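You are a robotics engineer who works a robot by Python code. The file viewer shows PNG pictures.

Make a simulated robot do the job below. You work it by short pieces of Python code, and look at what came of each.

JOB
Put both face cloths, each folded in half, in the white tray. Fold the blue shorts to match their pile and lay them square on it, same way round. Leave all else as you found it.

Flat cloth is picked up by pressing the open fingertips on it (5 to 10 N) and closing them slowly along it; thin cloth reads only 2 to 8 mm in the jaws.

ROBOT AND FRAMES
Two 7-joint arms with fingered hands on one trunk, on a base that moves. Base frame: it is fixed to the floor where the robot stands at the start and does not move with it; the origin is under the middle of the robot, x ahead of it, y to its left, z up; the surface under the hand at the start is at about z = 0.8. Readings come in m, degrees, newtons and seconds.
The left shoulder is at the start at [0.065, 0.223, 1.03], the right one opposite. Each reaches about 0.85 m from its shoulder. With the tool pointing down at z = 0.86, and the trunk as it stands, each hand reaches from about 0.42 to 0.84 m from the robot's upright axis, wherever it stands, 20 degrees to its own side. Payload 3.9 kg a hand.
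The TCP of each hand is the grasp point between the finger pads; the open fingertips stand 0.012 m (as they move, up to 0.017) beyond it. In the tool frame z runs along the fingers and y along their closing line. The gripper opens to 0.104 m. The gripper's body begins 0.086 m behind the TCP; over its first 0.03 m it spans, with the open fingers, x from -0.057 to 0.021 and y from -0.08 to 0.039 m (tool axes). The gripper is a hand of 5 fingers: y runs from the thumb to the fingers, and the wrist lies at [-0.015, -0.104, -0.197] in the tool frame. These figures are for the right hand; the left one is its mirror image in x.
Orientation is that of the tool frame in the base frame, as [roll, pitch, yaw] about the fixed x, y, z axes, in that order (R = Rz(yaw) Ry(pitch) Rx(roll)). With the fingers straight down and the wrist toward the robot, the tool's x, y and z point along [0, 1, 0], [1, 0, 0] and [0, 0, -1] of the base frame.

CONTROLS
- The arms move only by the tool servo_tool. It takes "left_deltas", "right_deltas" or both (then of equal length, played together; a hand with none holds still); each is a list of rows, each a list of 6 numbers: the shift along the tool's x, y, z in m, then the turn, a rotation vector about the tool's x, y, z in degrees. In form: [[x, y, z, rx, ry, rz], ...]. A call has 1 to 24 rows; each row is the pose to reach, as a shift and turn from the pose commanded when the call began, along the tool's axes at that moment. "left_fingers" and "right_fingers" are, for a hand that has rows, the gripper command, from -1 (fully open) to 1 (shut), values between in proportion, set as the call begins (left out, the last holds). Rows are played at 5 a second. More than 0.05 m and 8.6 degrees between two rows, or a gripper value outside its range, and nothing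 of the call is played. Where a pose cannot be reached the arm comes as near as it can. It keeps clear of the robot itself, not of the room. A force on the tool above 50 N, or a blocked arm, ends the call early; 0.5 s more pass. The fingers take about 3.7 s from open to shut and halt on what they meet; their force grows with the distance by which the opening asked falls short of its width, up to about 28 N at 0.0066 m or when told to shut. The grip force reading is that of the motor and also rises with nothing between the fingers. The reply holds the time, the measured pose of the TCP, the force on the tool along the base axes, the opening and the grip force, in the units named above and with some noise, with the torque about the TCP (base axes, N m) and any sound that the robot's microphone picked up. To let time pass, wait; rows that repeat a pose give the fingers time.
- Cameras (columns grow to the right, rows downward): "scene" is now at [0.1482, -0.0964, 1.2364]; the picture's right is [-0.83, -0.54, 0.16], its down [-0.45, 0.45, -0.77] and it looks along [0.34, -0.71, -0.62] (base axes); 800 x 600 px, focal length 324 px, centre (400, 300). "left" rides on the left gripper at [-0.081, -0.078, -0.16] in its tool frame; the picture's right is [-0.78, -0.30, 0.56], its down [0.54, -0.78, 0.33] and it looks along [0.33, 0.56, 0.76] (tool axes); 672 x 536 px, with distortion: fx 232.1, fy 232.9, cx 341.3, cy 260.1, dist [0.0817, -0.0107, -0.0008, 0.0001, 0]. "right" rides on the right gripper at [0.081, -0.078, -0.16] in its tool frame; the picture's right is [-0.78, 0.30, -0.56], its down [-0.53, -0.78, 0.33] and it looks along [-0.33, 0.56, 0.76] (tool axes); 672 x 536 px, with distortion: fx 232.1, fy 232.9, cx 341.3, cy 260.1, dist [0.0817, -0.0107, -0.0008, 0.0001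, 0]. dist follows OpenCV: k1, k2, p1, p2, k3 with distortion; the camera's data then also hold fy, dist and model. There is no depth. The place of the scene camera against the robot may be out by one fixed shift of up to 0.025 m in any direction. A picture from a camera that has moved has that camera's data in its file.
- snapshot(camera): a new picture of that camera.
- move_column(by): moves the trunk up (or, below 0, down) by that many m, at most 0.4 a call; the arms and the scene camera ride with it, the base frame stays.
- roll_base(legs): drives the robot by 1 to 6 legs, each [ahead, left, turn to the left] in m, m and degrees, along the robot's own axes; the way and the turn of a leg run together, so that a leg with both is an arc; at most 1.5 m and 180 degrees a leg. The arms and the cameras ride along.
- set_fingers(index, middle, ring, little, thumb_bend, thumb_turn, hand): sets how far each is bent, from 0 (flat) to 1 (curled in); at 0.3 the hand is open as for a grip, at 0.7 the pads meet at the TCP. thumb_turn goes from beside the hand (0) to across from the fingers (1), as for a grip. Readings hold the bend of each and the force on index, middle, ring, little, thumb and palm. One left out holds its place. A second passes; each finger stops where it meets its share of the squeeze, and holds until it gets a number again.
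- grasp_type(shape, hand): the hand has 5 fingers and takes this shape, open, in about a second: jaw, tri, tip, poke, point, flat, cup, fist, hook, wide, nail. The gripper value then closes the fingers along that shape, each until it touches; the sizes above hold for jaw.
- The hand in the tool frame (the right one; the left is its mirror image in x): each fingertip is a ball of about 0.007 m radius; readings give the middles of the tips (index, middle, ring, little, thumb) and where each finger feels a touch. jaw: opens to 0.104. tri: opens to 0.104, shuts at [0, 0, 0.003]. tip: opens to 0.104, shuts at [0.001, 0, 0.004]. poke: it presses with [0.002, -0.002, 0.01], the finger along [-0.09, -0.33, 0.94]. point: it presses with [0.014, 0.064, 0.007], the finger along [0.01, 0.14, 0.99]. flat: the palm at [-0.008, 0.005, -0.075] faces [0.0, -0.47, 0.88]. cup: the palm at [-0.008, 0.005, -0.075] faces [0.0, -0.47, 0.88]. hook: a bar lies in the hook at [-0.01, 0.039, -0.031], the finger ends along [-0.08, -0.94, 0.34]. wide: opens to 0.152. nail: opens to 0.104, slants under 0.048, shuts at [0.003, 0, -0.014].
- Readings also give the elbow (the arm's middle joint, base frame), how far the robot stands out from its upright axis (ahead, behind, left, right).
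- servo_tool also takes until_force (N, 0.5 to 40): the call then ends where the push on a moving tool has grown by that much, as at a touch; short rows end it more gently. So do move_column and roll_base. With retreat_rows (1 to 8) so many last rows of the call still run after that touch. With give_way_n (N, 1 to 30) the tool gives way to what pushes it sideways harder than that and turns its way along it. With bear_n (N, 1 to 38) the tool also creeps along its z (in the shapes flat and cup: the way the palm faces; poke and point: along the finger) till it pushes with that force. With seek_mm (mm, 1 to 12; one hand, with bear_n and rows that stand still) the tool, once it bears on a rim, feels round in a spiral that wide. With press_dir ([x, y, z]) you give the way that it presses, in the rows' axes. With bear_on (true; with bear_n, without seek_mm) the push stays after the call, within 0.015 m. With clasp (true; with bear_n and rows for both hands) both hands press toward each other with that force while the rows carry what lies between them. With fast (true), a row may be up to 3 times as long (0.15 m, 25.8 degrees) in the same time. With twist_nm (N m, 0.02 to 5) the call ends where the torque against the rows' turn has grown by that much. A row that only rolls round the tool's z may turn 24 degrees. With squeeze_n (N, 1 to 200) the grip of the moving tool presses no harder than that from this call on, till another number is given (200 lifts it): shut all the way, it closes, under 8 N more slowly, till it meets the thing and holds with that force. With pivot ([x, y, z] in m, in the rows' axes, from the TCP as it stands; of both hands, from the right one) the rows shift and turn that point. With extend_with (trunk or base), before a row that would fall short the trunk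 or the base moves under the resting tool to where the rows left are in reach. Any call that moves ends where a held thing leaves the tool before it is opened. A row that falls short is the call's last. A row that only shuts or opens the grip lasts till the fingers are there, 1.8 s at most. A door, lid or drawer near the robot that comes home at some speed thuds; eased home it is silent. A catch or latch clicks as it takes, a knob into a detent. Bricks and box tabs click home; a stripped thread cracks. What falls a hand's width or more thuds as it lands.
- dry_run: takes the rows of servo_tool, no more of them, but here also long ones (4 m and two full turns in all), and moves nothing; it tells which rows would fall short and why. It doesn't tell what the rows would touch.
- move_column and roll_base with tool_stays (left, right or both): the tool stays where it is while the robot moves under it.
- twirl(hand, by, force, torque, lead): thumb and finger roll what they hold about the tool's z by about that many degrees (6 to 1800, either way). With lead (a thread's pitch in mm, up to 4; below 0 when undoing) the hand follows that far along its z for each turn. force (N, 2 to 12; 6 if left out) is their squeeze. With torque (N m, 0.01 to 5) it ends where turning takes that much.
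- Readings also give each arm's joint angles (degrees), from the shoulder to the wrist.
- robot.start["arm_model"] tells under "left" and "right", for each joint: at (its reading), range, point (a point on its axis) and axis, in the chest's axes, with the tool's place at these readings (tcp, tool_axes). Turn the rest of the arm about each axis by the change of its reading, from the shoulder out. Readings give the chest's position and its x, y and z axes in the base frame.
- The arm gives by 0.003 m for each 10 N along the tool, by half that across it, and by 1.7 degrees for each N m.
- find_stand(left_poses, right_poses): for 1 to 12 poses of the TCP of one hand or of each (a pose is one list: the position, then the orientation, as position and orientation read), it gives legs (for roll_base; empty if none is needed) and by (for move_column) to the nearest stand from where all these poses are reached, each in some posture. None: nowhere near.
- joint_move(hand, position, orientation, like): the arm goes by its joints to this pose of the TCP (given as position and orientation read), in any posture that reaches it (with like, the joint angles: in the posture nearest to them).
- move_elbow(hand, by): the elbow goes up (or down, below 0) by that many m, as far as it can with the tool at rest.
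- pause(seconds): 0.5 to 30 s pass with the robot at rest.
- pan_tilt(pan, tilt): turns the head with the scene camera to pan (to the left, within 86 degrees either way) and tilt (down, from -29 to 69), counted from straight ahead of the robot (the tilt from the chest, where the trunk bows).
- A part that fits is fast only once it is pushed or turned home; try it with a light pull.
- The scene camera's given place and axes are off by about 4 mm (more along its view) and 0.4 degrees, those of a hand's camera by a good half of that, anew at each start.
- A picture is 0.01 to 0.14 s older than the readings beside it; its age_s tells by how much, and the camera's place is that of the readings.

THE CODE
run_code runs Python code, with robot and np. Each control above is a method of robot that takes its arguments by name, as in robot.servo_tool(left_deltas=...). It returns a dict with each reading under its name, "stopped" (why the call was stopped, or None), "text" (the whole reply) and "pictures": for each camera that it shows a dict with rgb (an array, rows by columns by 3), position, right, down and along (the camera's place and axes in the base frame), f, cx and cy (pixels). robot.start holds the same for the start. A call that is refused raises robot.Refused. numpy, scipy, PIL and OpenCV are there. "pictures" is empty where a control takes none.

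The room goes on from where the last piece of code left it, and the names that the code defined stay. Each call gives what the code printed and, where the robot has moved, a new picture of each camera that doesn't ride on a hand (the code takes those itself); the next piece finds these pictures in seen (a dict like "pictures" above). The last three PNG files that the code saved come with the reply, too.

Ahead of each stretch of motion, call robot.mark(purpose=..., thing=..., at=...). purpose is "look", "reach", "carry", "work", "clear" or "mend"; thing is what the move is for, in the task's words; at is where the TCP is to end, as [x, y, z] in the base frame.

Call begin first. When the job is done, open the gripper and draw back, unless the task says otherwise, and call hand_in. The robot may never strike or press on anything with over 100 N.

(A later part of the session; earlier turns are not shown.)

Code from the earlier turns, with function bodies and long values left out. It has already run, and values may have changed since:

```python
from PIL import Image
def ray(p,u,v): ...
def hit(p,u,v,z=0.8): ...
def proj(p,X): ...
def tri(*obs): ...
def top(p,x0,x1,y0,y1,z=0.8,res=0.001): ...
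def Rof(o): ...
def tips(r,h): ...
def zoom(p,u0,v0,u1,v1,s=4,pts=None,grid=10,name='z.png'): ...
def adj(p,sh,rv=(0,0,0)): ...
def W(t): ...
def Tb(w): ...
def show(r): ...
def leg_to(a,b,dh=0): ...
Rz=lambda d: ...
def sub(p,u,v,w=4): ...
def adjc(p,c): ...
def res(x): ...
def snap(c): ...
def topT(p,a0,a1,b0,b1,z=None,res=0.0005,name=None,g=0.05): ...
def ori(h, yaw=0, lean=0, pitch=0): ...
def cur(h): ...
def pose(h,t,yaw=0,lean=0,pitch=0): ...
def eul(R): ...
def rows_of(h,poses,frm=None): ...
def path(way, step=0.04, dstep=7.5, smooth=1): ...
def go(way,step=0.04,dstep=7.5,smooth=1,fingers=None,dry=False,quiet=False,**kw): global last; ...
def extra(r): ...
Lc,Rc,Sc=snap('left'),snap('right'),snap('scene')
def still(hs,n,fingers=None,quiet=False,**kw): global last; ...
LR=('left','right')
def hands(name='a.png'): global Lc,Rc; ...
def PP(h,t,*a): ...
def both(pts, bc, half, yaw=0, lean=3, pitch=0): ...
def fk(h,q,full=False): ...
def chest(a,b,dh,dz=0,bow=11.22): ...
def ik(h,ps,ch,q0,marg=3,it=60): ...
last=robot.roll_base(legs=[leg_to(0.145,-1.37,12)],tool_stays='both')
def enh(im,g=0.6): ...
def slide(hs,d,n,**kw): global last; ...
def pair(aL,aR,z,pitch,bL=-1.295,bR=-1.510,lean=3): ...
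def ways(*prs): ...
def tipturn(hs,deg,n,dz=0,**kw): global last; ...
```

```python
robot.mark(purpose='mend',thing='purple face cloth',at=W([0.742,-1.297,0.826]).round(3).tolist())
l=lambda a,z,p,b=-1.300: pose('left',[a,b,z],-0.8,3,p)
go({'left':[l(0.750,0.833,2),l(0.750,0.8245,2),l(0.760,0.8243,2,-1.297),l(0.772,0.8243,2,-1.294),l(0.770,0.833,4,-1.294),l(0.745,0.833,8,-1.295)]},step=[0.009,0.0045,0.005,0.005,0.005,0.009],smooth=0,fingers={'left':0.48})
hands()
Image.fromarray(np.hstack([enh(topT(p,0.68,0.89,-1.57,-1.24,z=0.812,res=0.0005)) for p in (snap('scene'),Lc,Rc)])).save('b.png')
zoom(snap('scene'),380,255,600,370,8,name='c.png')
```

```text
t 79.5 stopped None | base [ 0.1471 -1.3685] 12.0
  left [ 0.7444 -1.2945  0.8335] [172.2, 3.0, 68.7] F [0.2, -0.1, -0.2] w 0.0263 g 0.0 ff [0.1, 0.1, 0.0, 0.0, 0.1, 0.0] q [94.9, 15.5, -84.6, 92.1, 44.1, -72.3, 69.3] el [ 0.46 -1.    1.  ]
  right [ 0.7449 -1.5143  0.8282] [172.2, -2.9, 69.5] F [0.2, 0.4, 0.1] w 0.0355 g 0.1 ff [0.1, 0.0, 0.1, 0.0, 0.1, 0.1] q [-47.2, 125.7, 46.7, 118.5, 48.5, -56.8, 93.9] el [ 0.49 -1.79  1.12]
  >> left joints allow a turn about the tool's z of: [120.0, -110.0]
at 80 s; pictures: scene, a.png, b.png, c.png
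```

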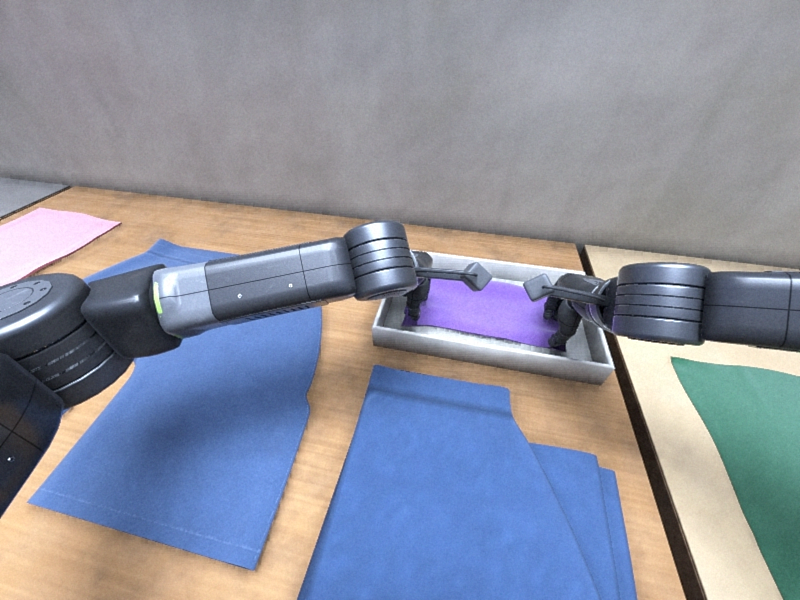

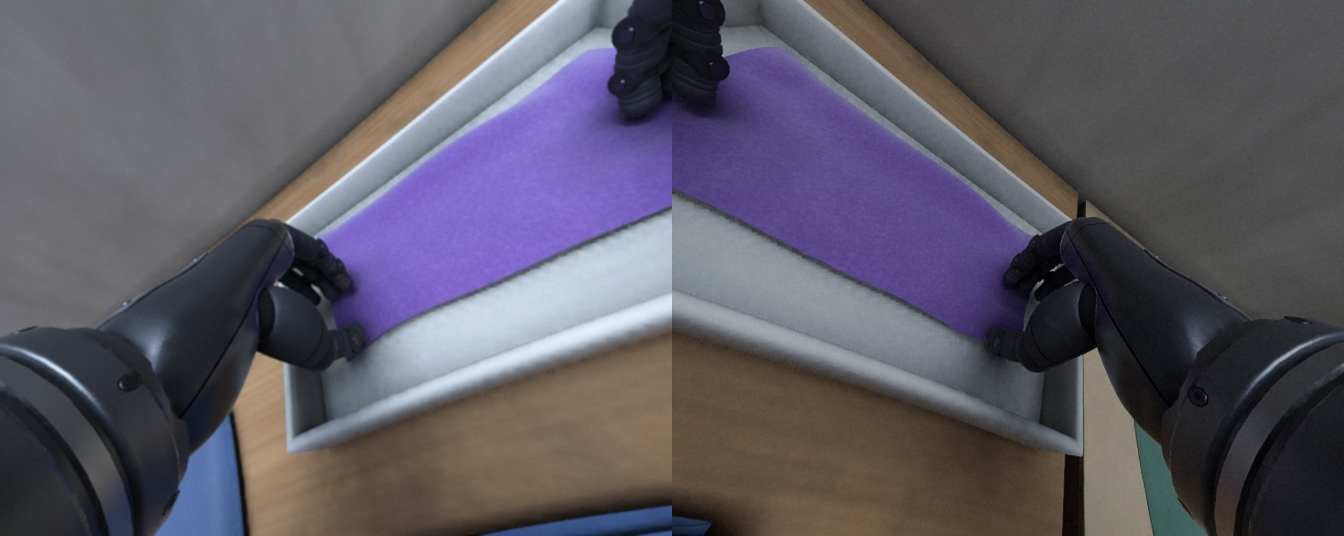

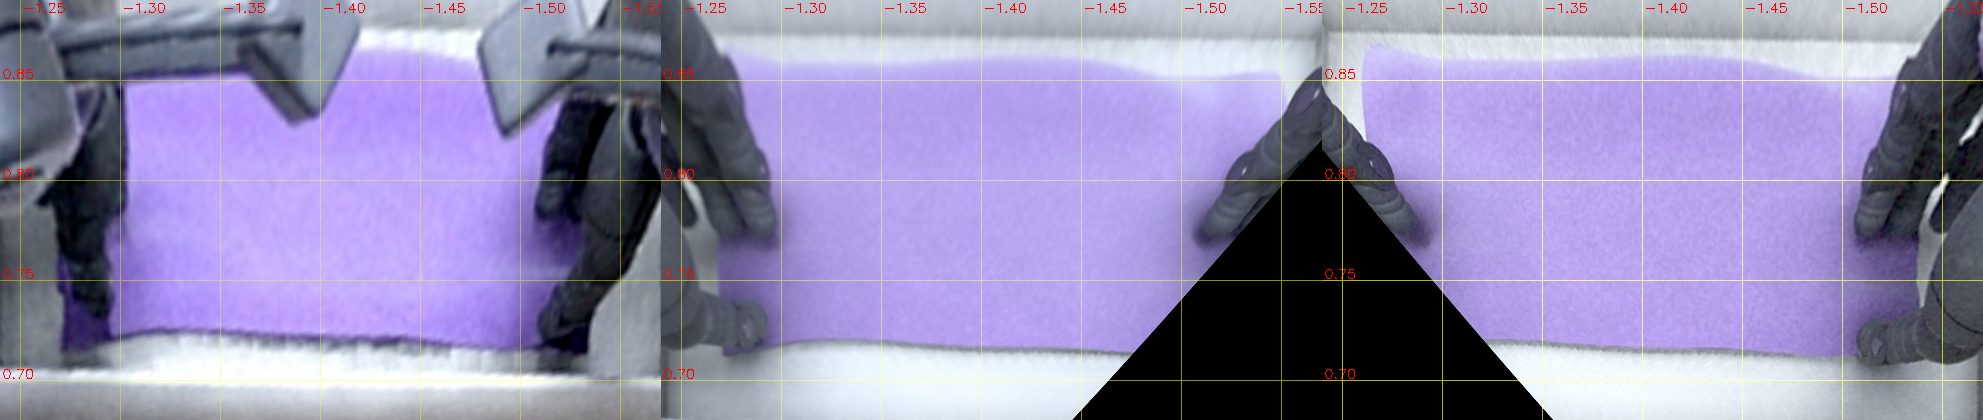

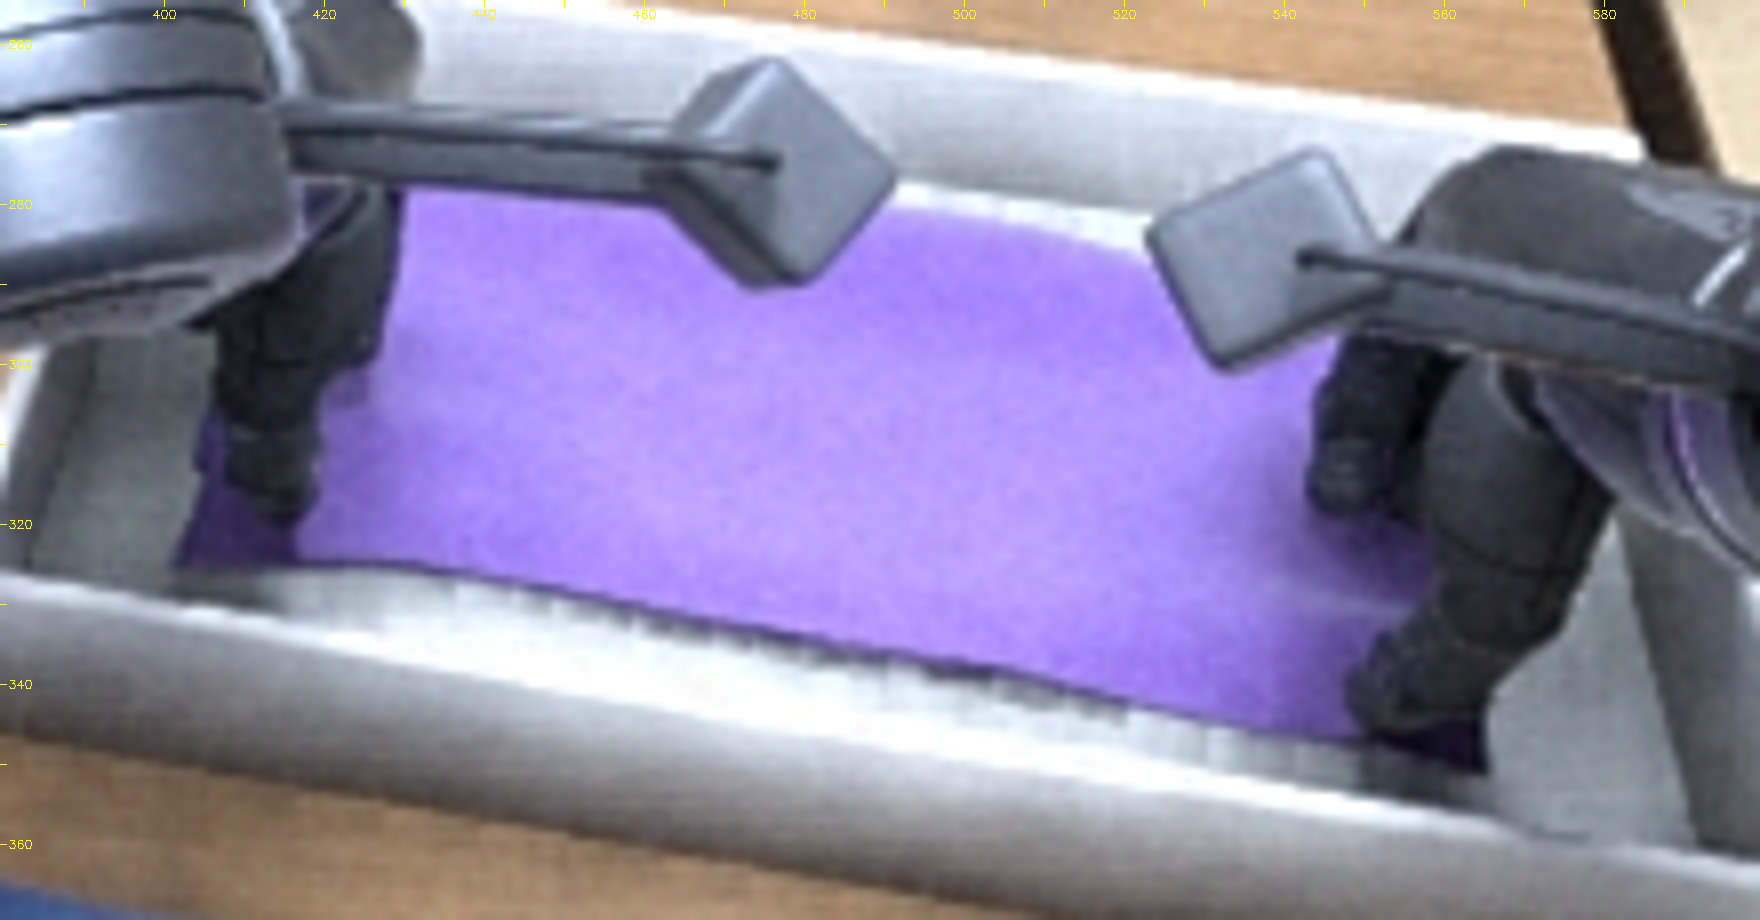

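```python
robot.mark(purpose='mend',thing='purple face cloth',at=W([0.732,-1.513,0.823]).round(3).tolist())
go(ways(pair(0.737,0.7325,0.829,8,-1.293,-1.512),pair(0.737,0.7325,0.8228,8,-1.293,-1.512)),step=[0.004,0.003],smooth=0,fingers={'right':0.49})
for h in LR: print(Tb(tips(last,h)).round(4)[[0,1,4]])
tipturn(LR,7,4,dz=-0.0003,left_fingers=0.8,right_fingers=0.8)
for h in LR: print(Tb(tips(last,h)).round(4)[[0,1,4]])
hands(); zoom(enh(np.hstack([Lc['rgb'][200:400,260:520],Rc['rgb'][200:400,160:420]])),0,0,520,200,3,grid=0,name='b.png')
```

```text
t 81.2 stopped None | base [ 0.1471 -1.3685] 12.0
  left [ 0.7373 -1.2927  0.8227] [171.9, 2.8, 68.6] F [0.7, 0.2, 1.5] w 0.0266 g 0.1 ff [0.1, 0.0, 0.0, 0.0, 0.0, 0.1] q [93.6, 16.4, -85.2, 94.2, 42.1, -72.4, 70.7] el [ 0.46 -1.    0.99]
  right [ 0.7322 -1.5117  0.8231] [171.8, -3.0, 69.0] F [0.3, 0.2, 1.0] w 0.0281 g 0.0 ff [0.0, 0.1, 0.0, 0.0, 0.1, 0.0] q [-47.7, 125.3, 46.5, 121.4, 45.9, -58.8, 97.3] el [ 0.49 -1.79  1.12]
  >> left joints allow a turn about the tool's z of: [130.0, -110.0] | right joints allow a turn about the tool's z of: [100.0, -40.0]
[[ 0.7579 -1.2995  0.8222]
 [ 0.7594 -1.2824  0.8212]
 [ 0.7159 -1.2928  0.8163]]
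[[ 0.7529 -1.5059  0.8229]
 [ 0.7528 -1.5226  0.8216]
 [ 0.7116 -1.5123  0.8174]]
t 82.6 stopped None | base [ 0.1471 -1.3685] 12.0
  left [ 0.7369 -1.2929  0.8227] [165.0, 2.7, 68.3] F [0.0, -0.4, 1.1] w 0.0081 g 2.8 ff [0.0, 0.0, 0.0, 0.4, 0.1, 0.0] q [91.8, 18.0, -86.5, 99.0, 32.3, -71.7, 75.8] el [ 0.45 -0.99  0.98]
  right [ 0.7325 -1.5109  0.8229] [164.8, -3.1, 69.4] F [0.1, 0.8, 1.5] w 0.0085 g 9.7 ff [0.0, 0.0, 0.0, 0.0, 0.1, 0.0] q [-50.2, 124.1, 46.3, 125.4, 33.2, -62.3, 104.8] el [ 0.49 -1.79  1.11]
  >> left_touch: [-, -, -, [0.0509, 0.0151, -0.0204], -] | left joints allow a turn about the tool's z of: [150.0, -140.0] | right joints allow a turn about the tool's z of: [90.0, -360.0]
[[ 0.7466 -1.2989  0.8212]
 [ 0.7477 -1.2827  0.8224]
 [ 0.7309 -1.2933  0.8201]]
[[ 0.7422 -1.5057  0.8234]
 [ 0.7415 -1.5226  0.8224]
 [ 0.7251 -1.5098  0.8198]]
at 83 s; pictures: scene, a.png, b.png
```

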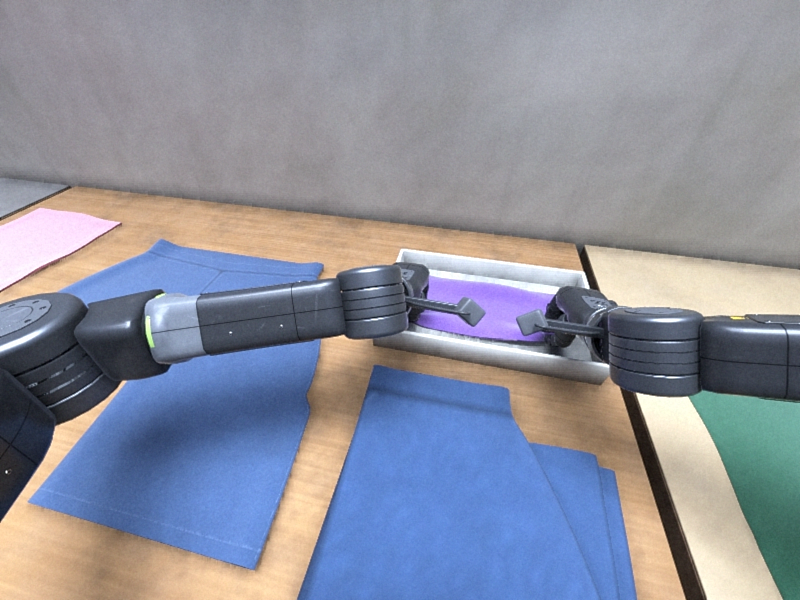

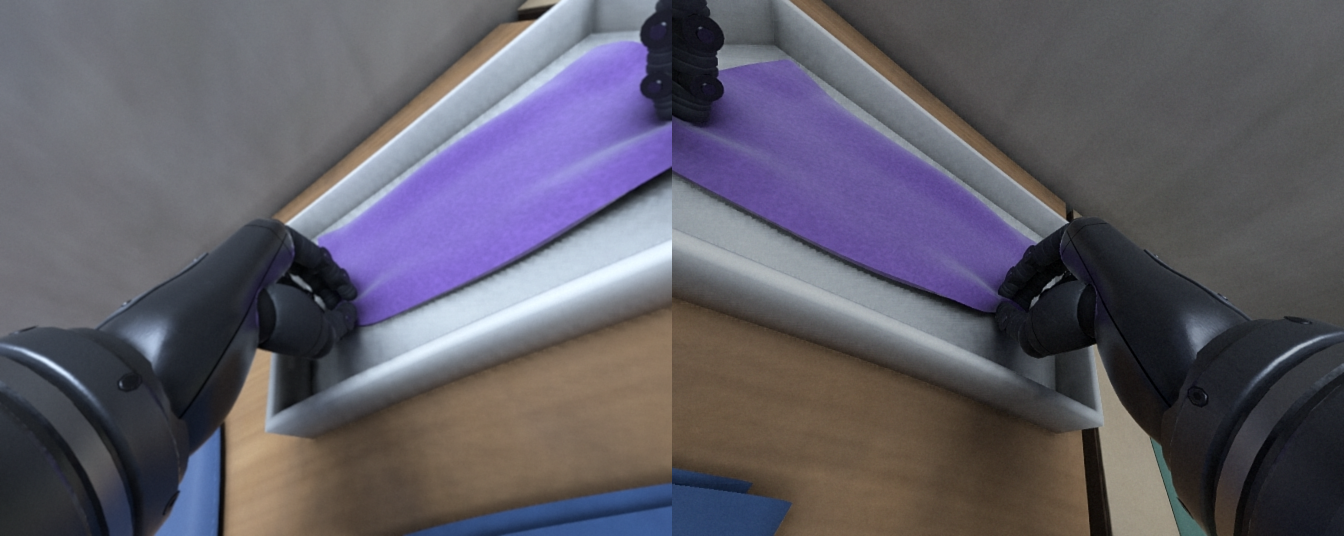

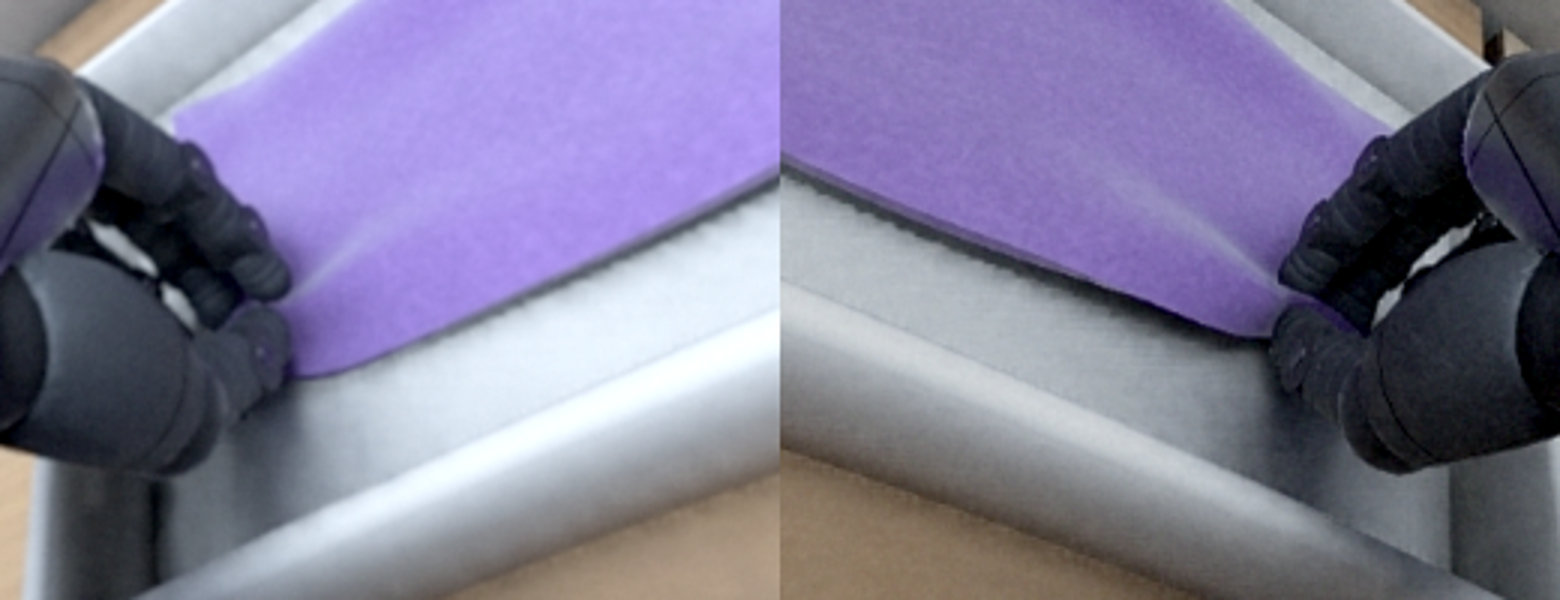

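```python
still(LR,1,fingers={'left':1,'right':1})
go(ways(pair(0.741,0.7365,0.838,12,-1.2945,-1.511),pair(0.762,0.7575,0.868,6,-1.2945,-1.511)),step=[0.006,0.009],smooth=0)
hands(); zoom(snap('scene'),380,235,600,370,8,name='c.png')
for h in LR: print(last[h+'_fingertips'])
```

```text
t 83.7 stopped None | base [ 0.1471 -1.3685] 12.0
  left [ 0.7368 -1.293   0.823 ] [165.0, 2.7, 68.2] F [0.0, -0.4, 2.1] w 0.0022 g 13.5 ff [0.0, 0.1, 0.1, 0.6, 0.1, 0.0] q [91.9, 18.0, -86.4, 98.9, 32.4, -71.7, 75.7] el [ 0.45 -0.99  0.98]
  right [ 0.7326 -1.5112  0.8233] [164.8, -3.1, 69.4] F [0.5, 0.6, 1.9] w 0.0007 g 27.7 ff [0.0, 0.0, 0.0, 0.1, 0.0, 0.0] q [-50.1, 124.1, 46.3, 125.3, 33.3, -62.3, 104.7] el [ 0.49 -1.79  1.11]
  >> left_mean force: [0.22, -0.36, 1.6] | left_touch: [-, -, -, [0.0517, 0.0101, -0.0217], -] | right_mean force: [0.19, 0.58, 2.02] | left joints allow a turn about the tool's z of: [150.0, -140.0] | right joints allow a turn about the tool's z of: [90.0, -360.0]
t 85.2 stopped stopped in row 6 (left hand): the held thing left the tool; the commanded pose is now the measured one | base [ 0.1471 -1.3685] 12.0
  left [ 0.7556 -1.2945  0.8565] [172.1, 2.9, 68.6] F [0.3, -0.1, 0.1] w 0.0 g 28.1 ff [0.0, 0.0, 0.0, 0.0, 0.1, 0.0] q [97.5, 14.5, -83.3, 89.6, 46.9, -72.7, 66.9] el [ 0.47 -1.01  1.01]
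  right [ 0.7503 -1.5117  0.8566] [171.9, -3.1, 69.4] F [0.1, 0.1, 0.2] w 0.0007 g 27.8 ff [0.1, 0.0, 0.0, 0.0, 0.0, 0.0] q [-42.9, 126.2, 47.2, 117.8, 53.8, -57.3, 90.6] el [ 0.48 -1.79  1.14]
  >> left joints allow a turn about the tool's z of: [120.0, -100.0] | right joints allow a turn about the tool's z of: [90.0, -40.0] | stopped in row 6 (left hand): the held thing left the tool; the commanded pose is now the measured one
[[-0.0064, -0.0016, 0.0026], [0.0116, 0.0033, 0.0018], [0.0279, 0.0026, -0.0001], [0.0431, 0.0046, -0.0121], [0.002, 0.0107, -0.0041]]
[[0.0085, 0.0077, 0.0042], [-0.0087, 0.0062, 0.0038], [-0.0282, 0.0008, 0.0008], [-0.0431, 0.0017, -0.012], [0.0014, -0.0073, 0.0022]]
at 85 s; pictures: scene, a.png, c.png
```

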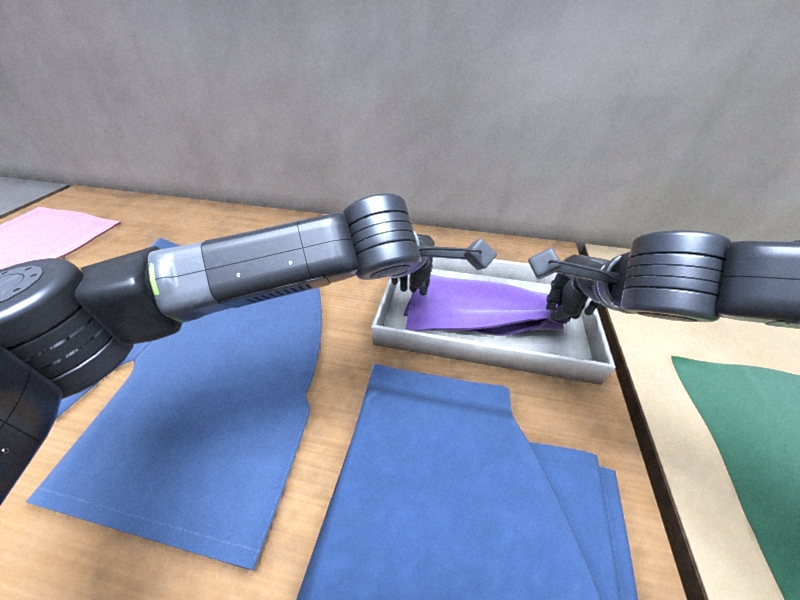

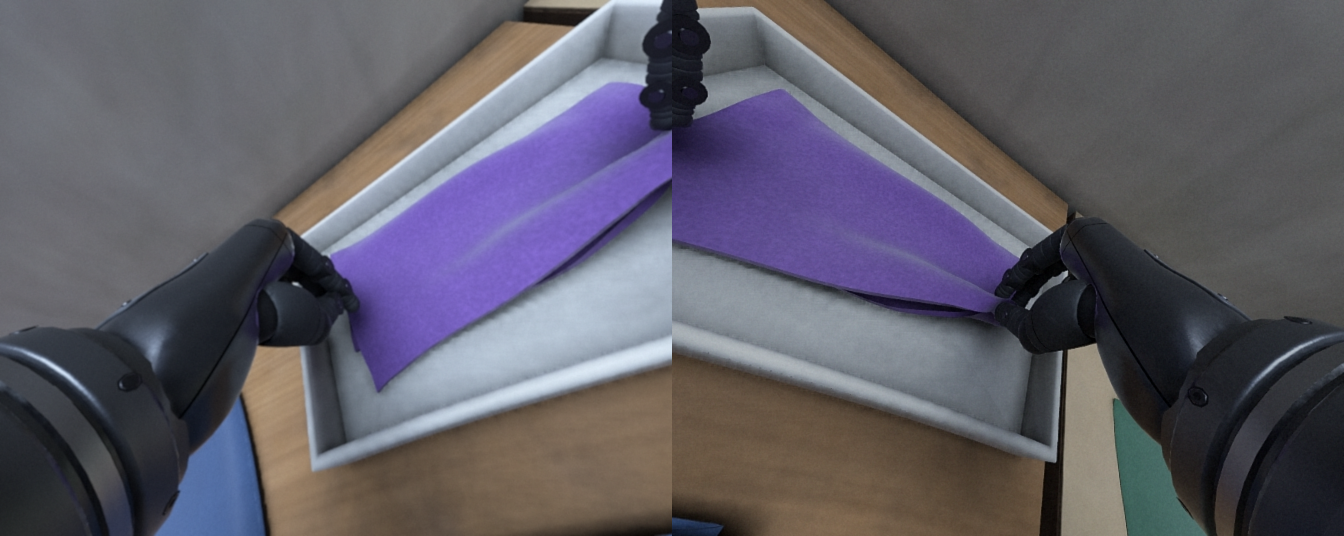

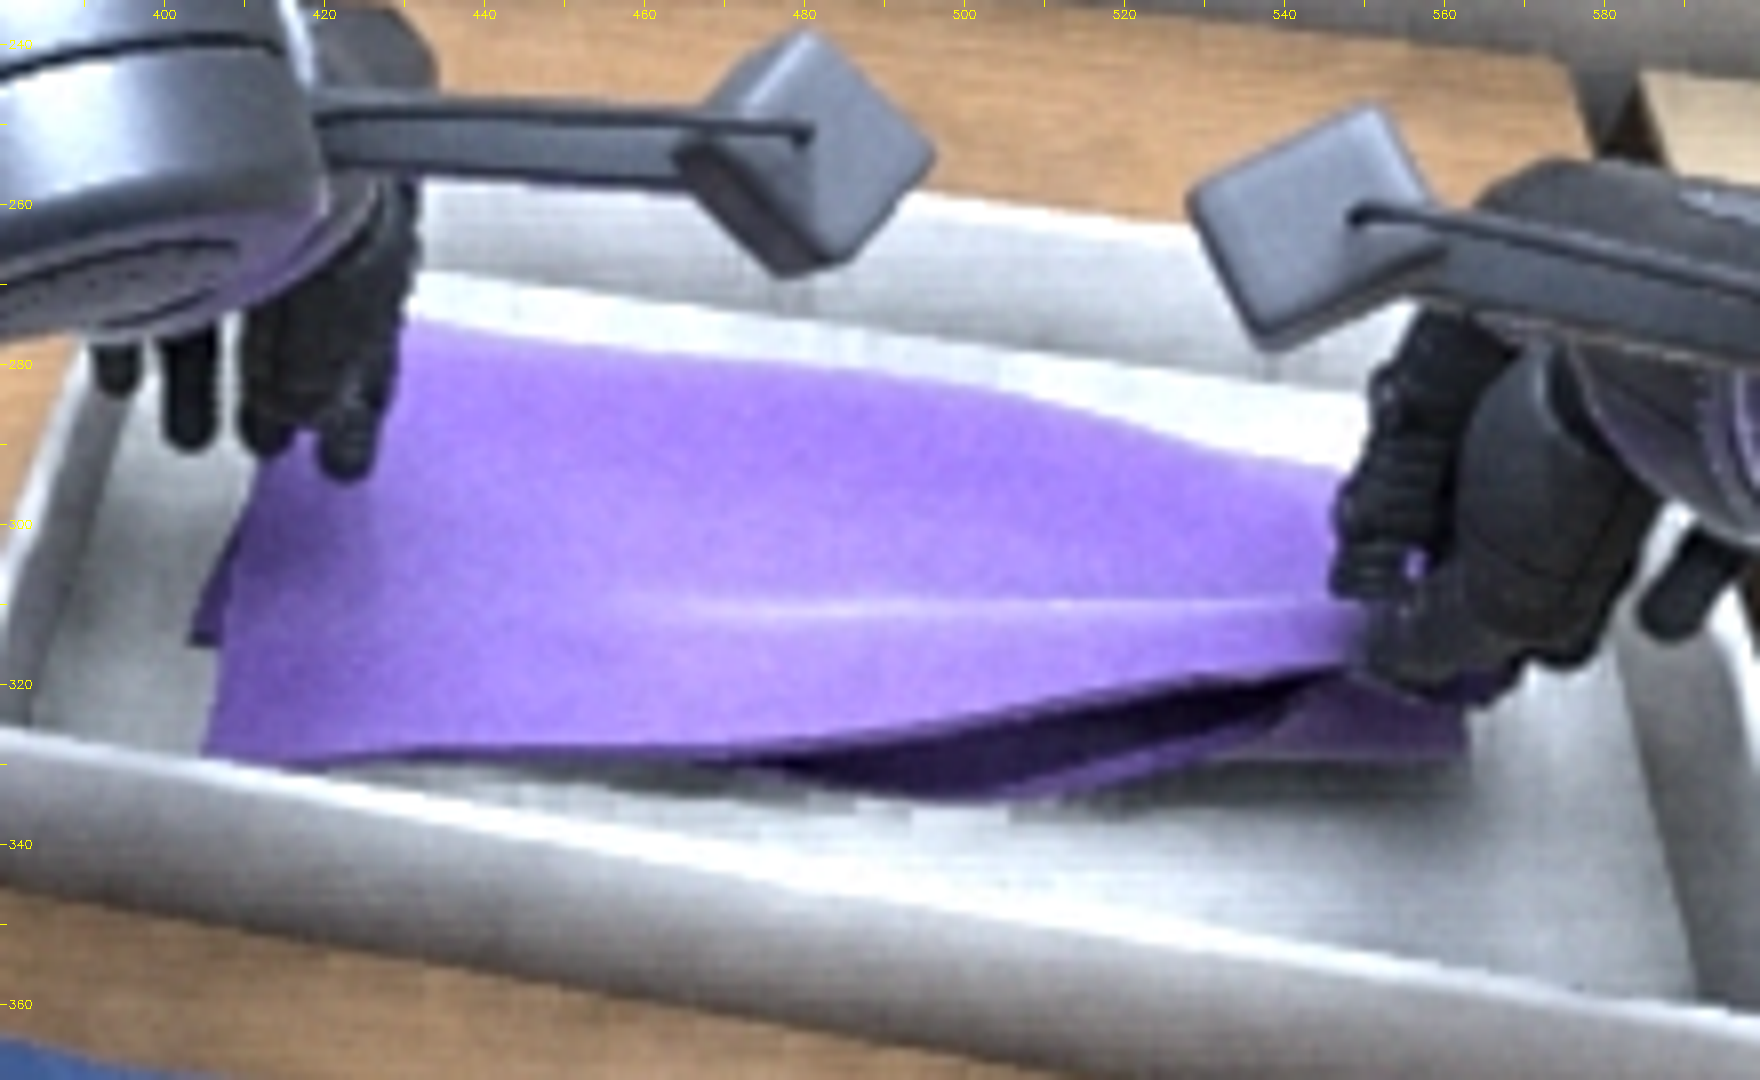

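```python
print('top',Tb(hit(Lc,*sub(Lc,378,392),0.811)),'bottom',Tb(hit(Lc,*sub(Lc,356,352),0.811)))
robot.mark(purpose='mend',thing='purple face cloth',at=W([0.735,-1.296,0.835]).round(3).tolist())
go(ways(pair(0.744,0.742,0.843,8,-1.296,-1.511),pair(0.738,0.738,0.8265,8,-1.296,-1.511)[::1]) if False else
   {'left':[l(0.744,0.85,8,-1.296),l(0.738,0.842,8,-1.296)],'right':[pose('right',[0.743,-1.511,0.842],-0.8,3,8),pose('right',[0.738,-1.511,0.8265],-0.8,3,8)]},step=0.005,smooth=0,fingers={'left':0.39})
hands()
Image.fromarray(np.hstack([enh(topT(p,0.68,0.89,-1.57,-1.24,z=0.811,res=0.0005,g=0.025)) for p in (snap('scene'),Lc,Rc)])).save('b.png')
zoom(snap('scene'),380,255,600,370,8,name='c.png')
```

```text
top [ 0.70042665 -1.27765393  0.811     ] bottom [ 0.73633823 -1.268844    0.811     ]
t 87.2 stopped None | base [ 0.1471 -1.3685] 12.0
  left [ 0.7376 -1.2954  0.8423] [172.0, 2.9, 68.6] F [0.3, -0.1, 0.4] w 0.0322 g 0.0 ff [0.0, 0.1, 0.0, 0.0, 0.0, 0.1] q [95.8, 15.9, -84.0, 94.1, 44.5, -73.9, 69.9] el [ 0.46 -1.    1.  ]
  right [ 0.7379 -1.5111  0.8268] [171.9, -3.1, 69.3] F [0.1, 0.4, 0.3] w 0.0007 g 27.8 ff [0.0, 0.0, 0.1, 0.0, 0.0, 0.1] q [-46.4, 125.8, 46.0, 120.3, 47.4, -57.6, 96.1] el [ 0.49 -1.79  1.13]
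  >> left joints allow a turn about the tool's z of: [130.0, -110.0] | right joints allow a turn about the tool's z of: [100.0, -40.0]
at 87 s; pictures: scene, a.png, b.png, c.png
```

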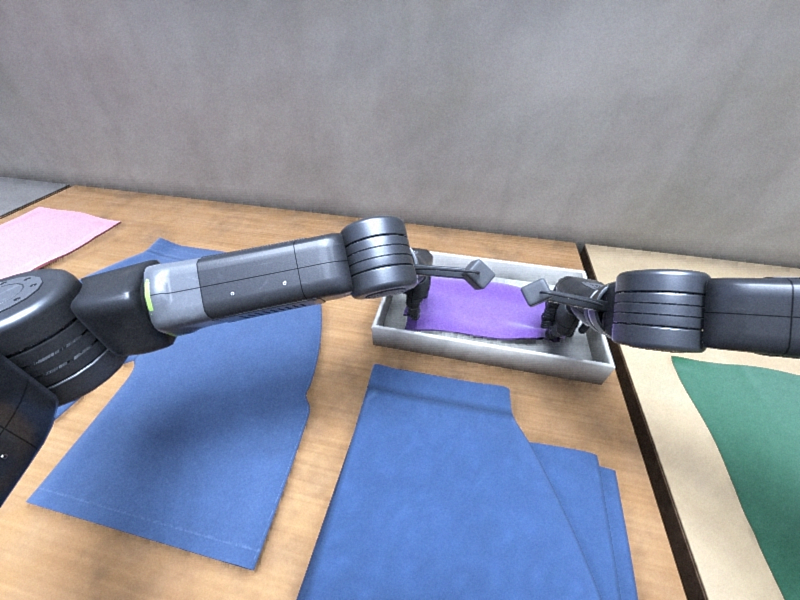

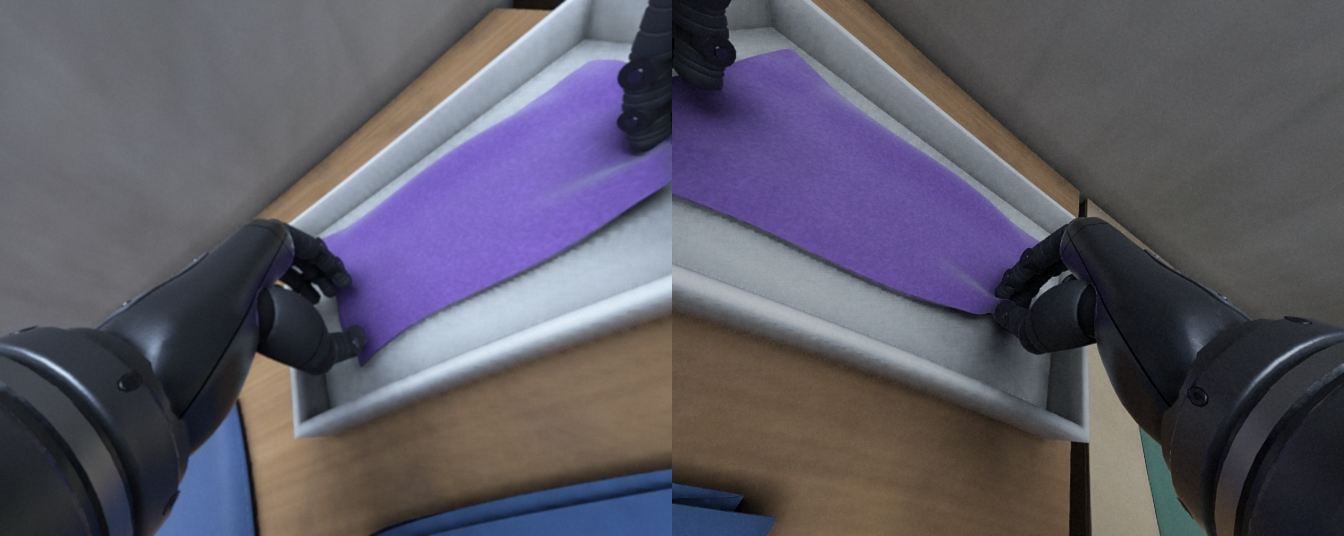

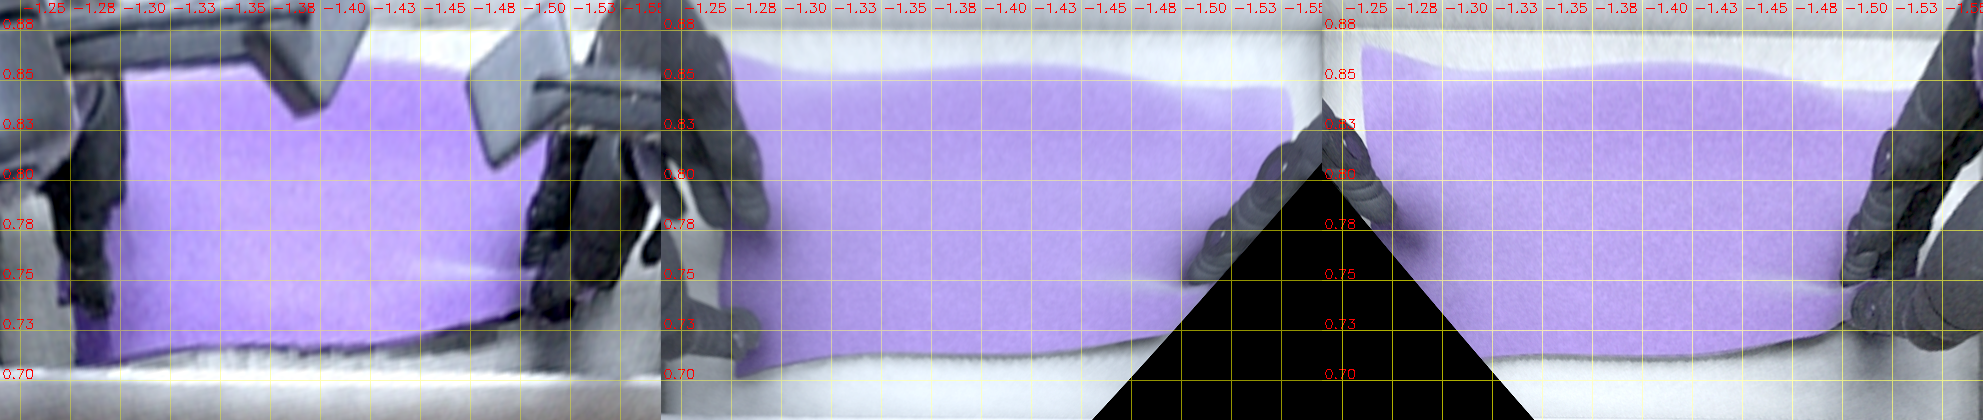

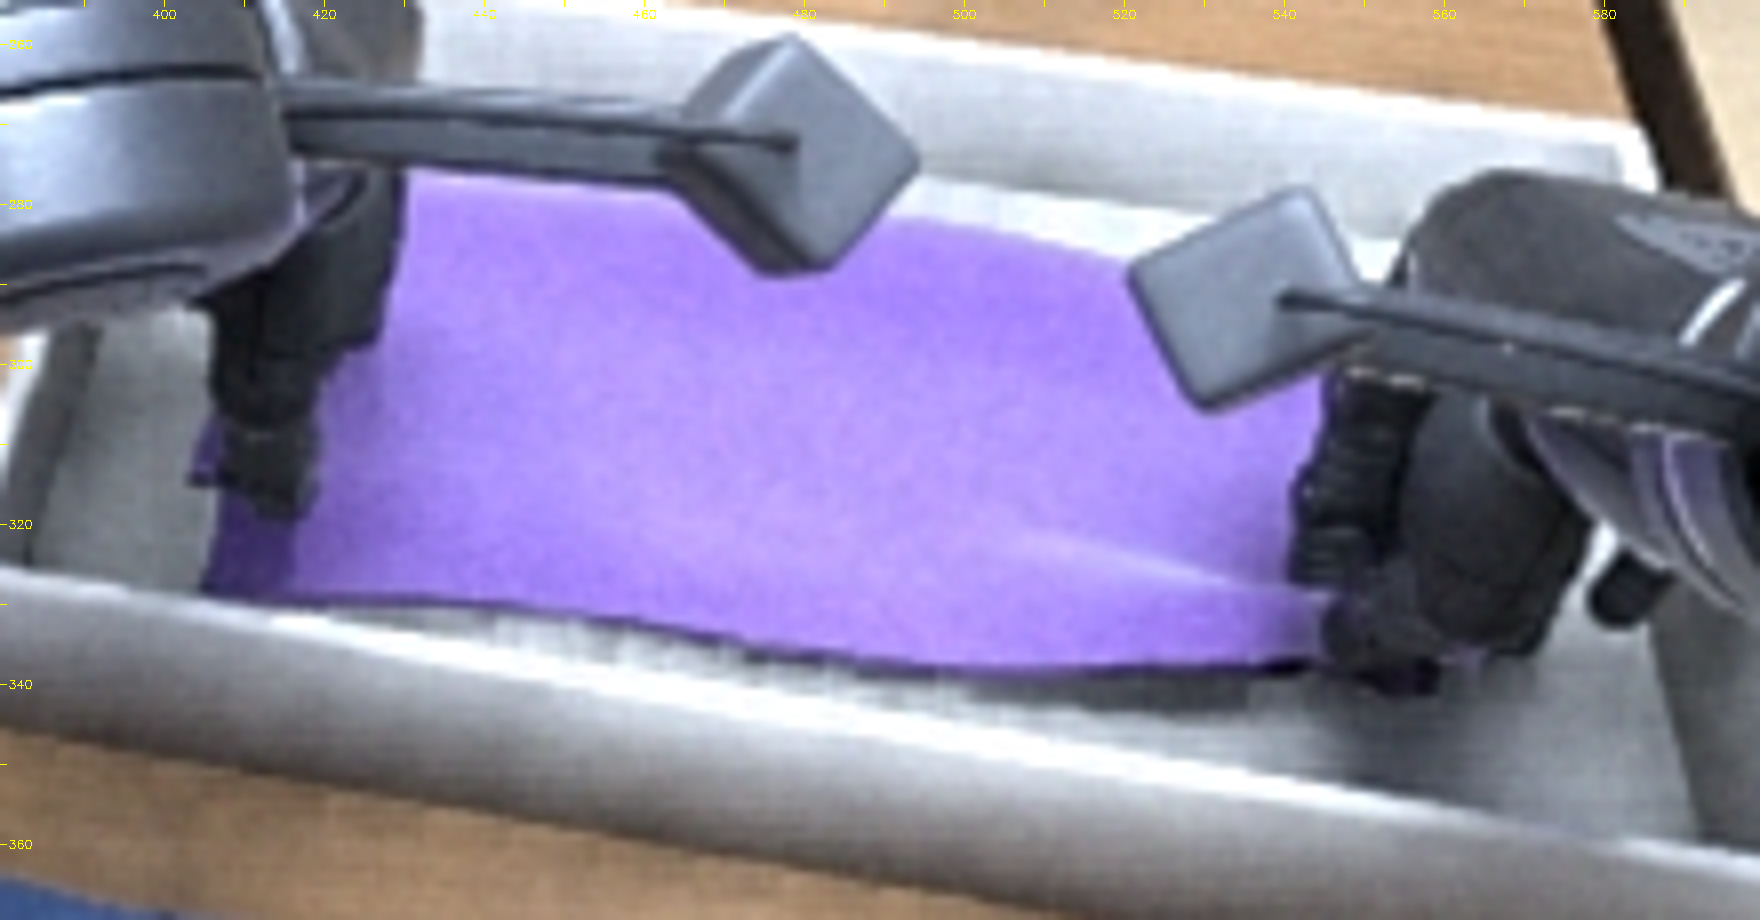

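```python
LL=('left',)
go({'left':[l(0.7305,0.831,7,-1.296),l(0.7305,0.8226,7,-1.296)]},step=[0.006,0.003],smooth=0)
print(Tb(tips(last,'left')).round(4)[[0,1,4]])
tipturn(LL,6,4,dz=-0.0002,left_fingers=0.75)
print(Tb(tips(last,'left')).round(4)[[0,1,4]])
hands('h.png')
still(LL,2,fingers={'left':1})
go({'left':[l(0.734,0.838,11,-1.297),l(0.750,0.862,6,-1.297)]},step=[0.006,0.009],smooth=0)
hands(); zoom(snap('scene'),380,235,600,370,8,name='c.png'); print(last['left_fingertips'])
```

```text
t 88.7 stopped None | base [ 0.1471 -1.3685] 12.0
  left [ 0.7308 -1.2965  0.8233] [172.7, 3.1, 68.6] F [0.3, 0.2, 1.8] w 0.0326 g 0.0 ff [0.0, 0.1, 0.0, 0.0, 0.1, 0.0] q [93.8, 16.2, -84.7, 95.1, 42.9, -73.6, 71.0] el [ 0.46 -1.    0.99]
  right [ 0.7377 -1.5109  0.8268] [171.9, -3.1, 69.4] F [0.1, 0.3, 0.3] w 0.0007 g 28.5 ff [0.0, 0.1, 0.1, 0.0, 0.1, 0.0] q [-46.4, 125.9, 46.0, 120.3, 47.3, -57.6, 96.1] el [ 0.49 -1.79  1.13]
  >> left joints allow a turn about the tool's z of: [130.0, -110.0]
[[ 0.7536 -1.3026  0.8226]
 [ 0.7547 -1.2857  0.8219]
 [ 0.7076 -1.2959  0.8179]]
t 90.0 stopped None | base [ 0.1471 -1.3685] 12.0
  left [ 0.7306 -1.2967  0.8224] [167.0, 2.8, 68.2] F [0.1, 0.3, 1.4] w 0.01 g 7.9 ff [0.0, 0.0, 0.0, 0.0, 0.0, 0.1] q [92.4, 17.5, -85.9, 99.1, 35.0, -72.9, 75.1] el [ 0.46 -0.99  0.98]
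  right [ 0.7377 -1.5109  0.8267] [171.9, -3.0, 69.4] F [0.2, 0.3, 0.3] w 0.0007 g 27.9 ff [0.1, 0.1, 0.0, 0.1, 0.0, 0.0] q [-46.4, 125.9, 46.0, 120.3, 47.4, -57.6, 96.1] el [ 0.49 -1.79  1.13]
  >> left joints allow a turn about the tool's z of: [150.0, -140.0]
[[ 0.7405 -1.3022  0.8207]
 [ 0.7407 -1.2867  0.822 ]
 [ 0.7259 -1.2977  0.8212]]
t 91.3 stopped None | base [ 0.1471 -1.3685] 12.0
  left [ 0.7305 -1.2966  0.8225] [167.0, 2.8, 68.2] F [0.6, 0.5, 1.9] w 0.0022 g 28.2 ff [0.0, 0.0, 0.0, 0.0, 0.0, 0.0] q [92.4, 17.5, -85.9, 99.1, 35.0, -72.9, 75.1] el [ 0.46 -0.99  0.98]
  right [ 0.7378 -1.5109  0.8267] [171.9, -3.1, 69.4] F [0.1, 0.4, 0.3] w 0.0007 g 28.6 ff [0.0, 0.1, 0.0, 0.1, 0.1, 0.1] q [-46.5, 125.9, 46.0, 120.3, 47.4, -57.6, 96.1] el [ 0.49 -1.79  1.13]
  >> left_mean force: [0.44, 0.4, 1.49] | right_mean force: [0.12, 0.3, 0.41] | left joints allow a turn about the tool's z of: [150.0, -140.0]
t 93.1 stopped None | base [ 0.1471 -1.3685] 12.0
  left [ 0.7495 -1.2971  0.8618] [173.7, 3.0, 68.6] F [0.5, 0.2, -0.4] w 0.0004 g 28.2 ff [0.1, 0.0, 0.1, 0.1, 0.0, 0.0] q [97.8, 14.1, -82.1, 89.5, 49.0, -74.3, 65.9] el [ 0.47 -1.01  1.01]
  right [ 0.7378 -1.511   0.8267] [171.9, -3.0, 69.4] F [0.1, 0.3, 0.6] w 0.0007 g 28.0 ff [0.0, 0.0, 0.1, 0.0, 0.0, 0.1] q [-46.5, 125.9, 46.0, 120.3, 47.3, -57.6, 96.2] el [ 0.49 -1.79  1.13]
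  >> left joints allow a turn about the tool's z of: [110.0, -100.0]
[[-0.0079, 0.0091, 0.0048], [0.0107, 0.0061, 0.0014], [0.0275, 0.0011, 0.0003], [0.0418, 0.0033, -0.0122], [-0.0026, -0.0026, 0.001]]
at 93 s; pictures: scene, h.png, a.png, c.png
```

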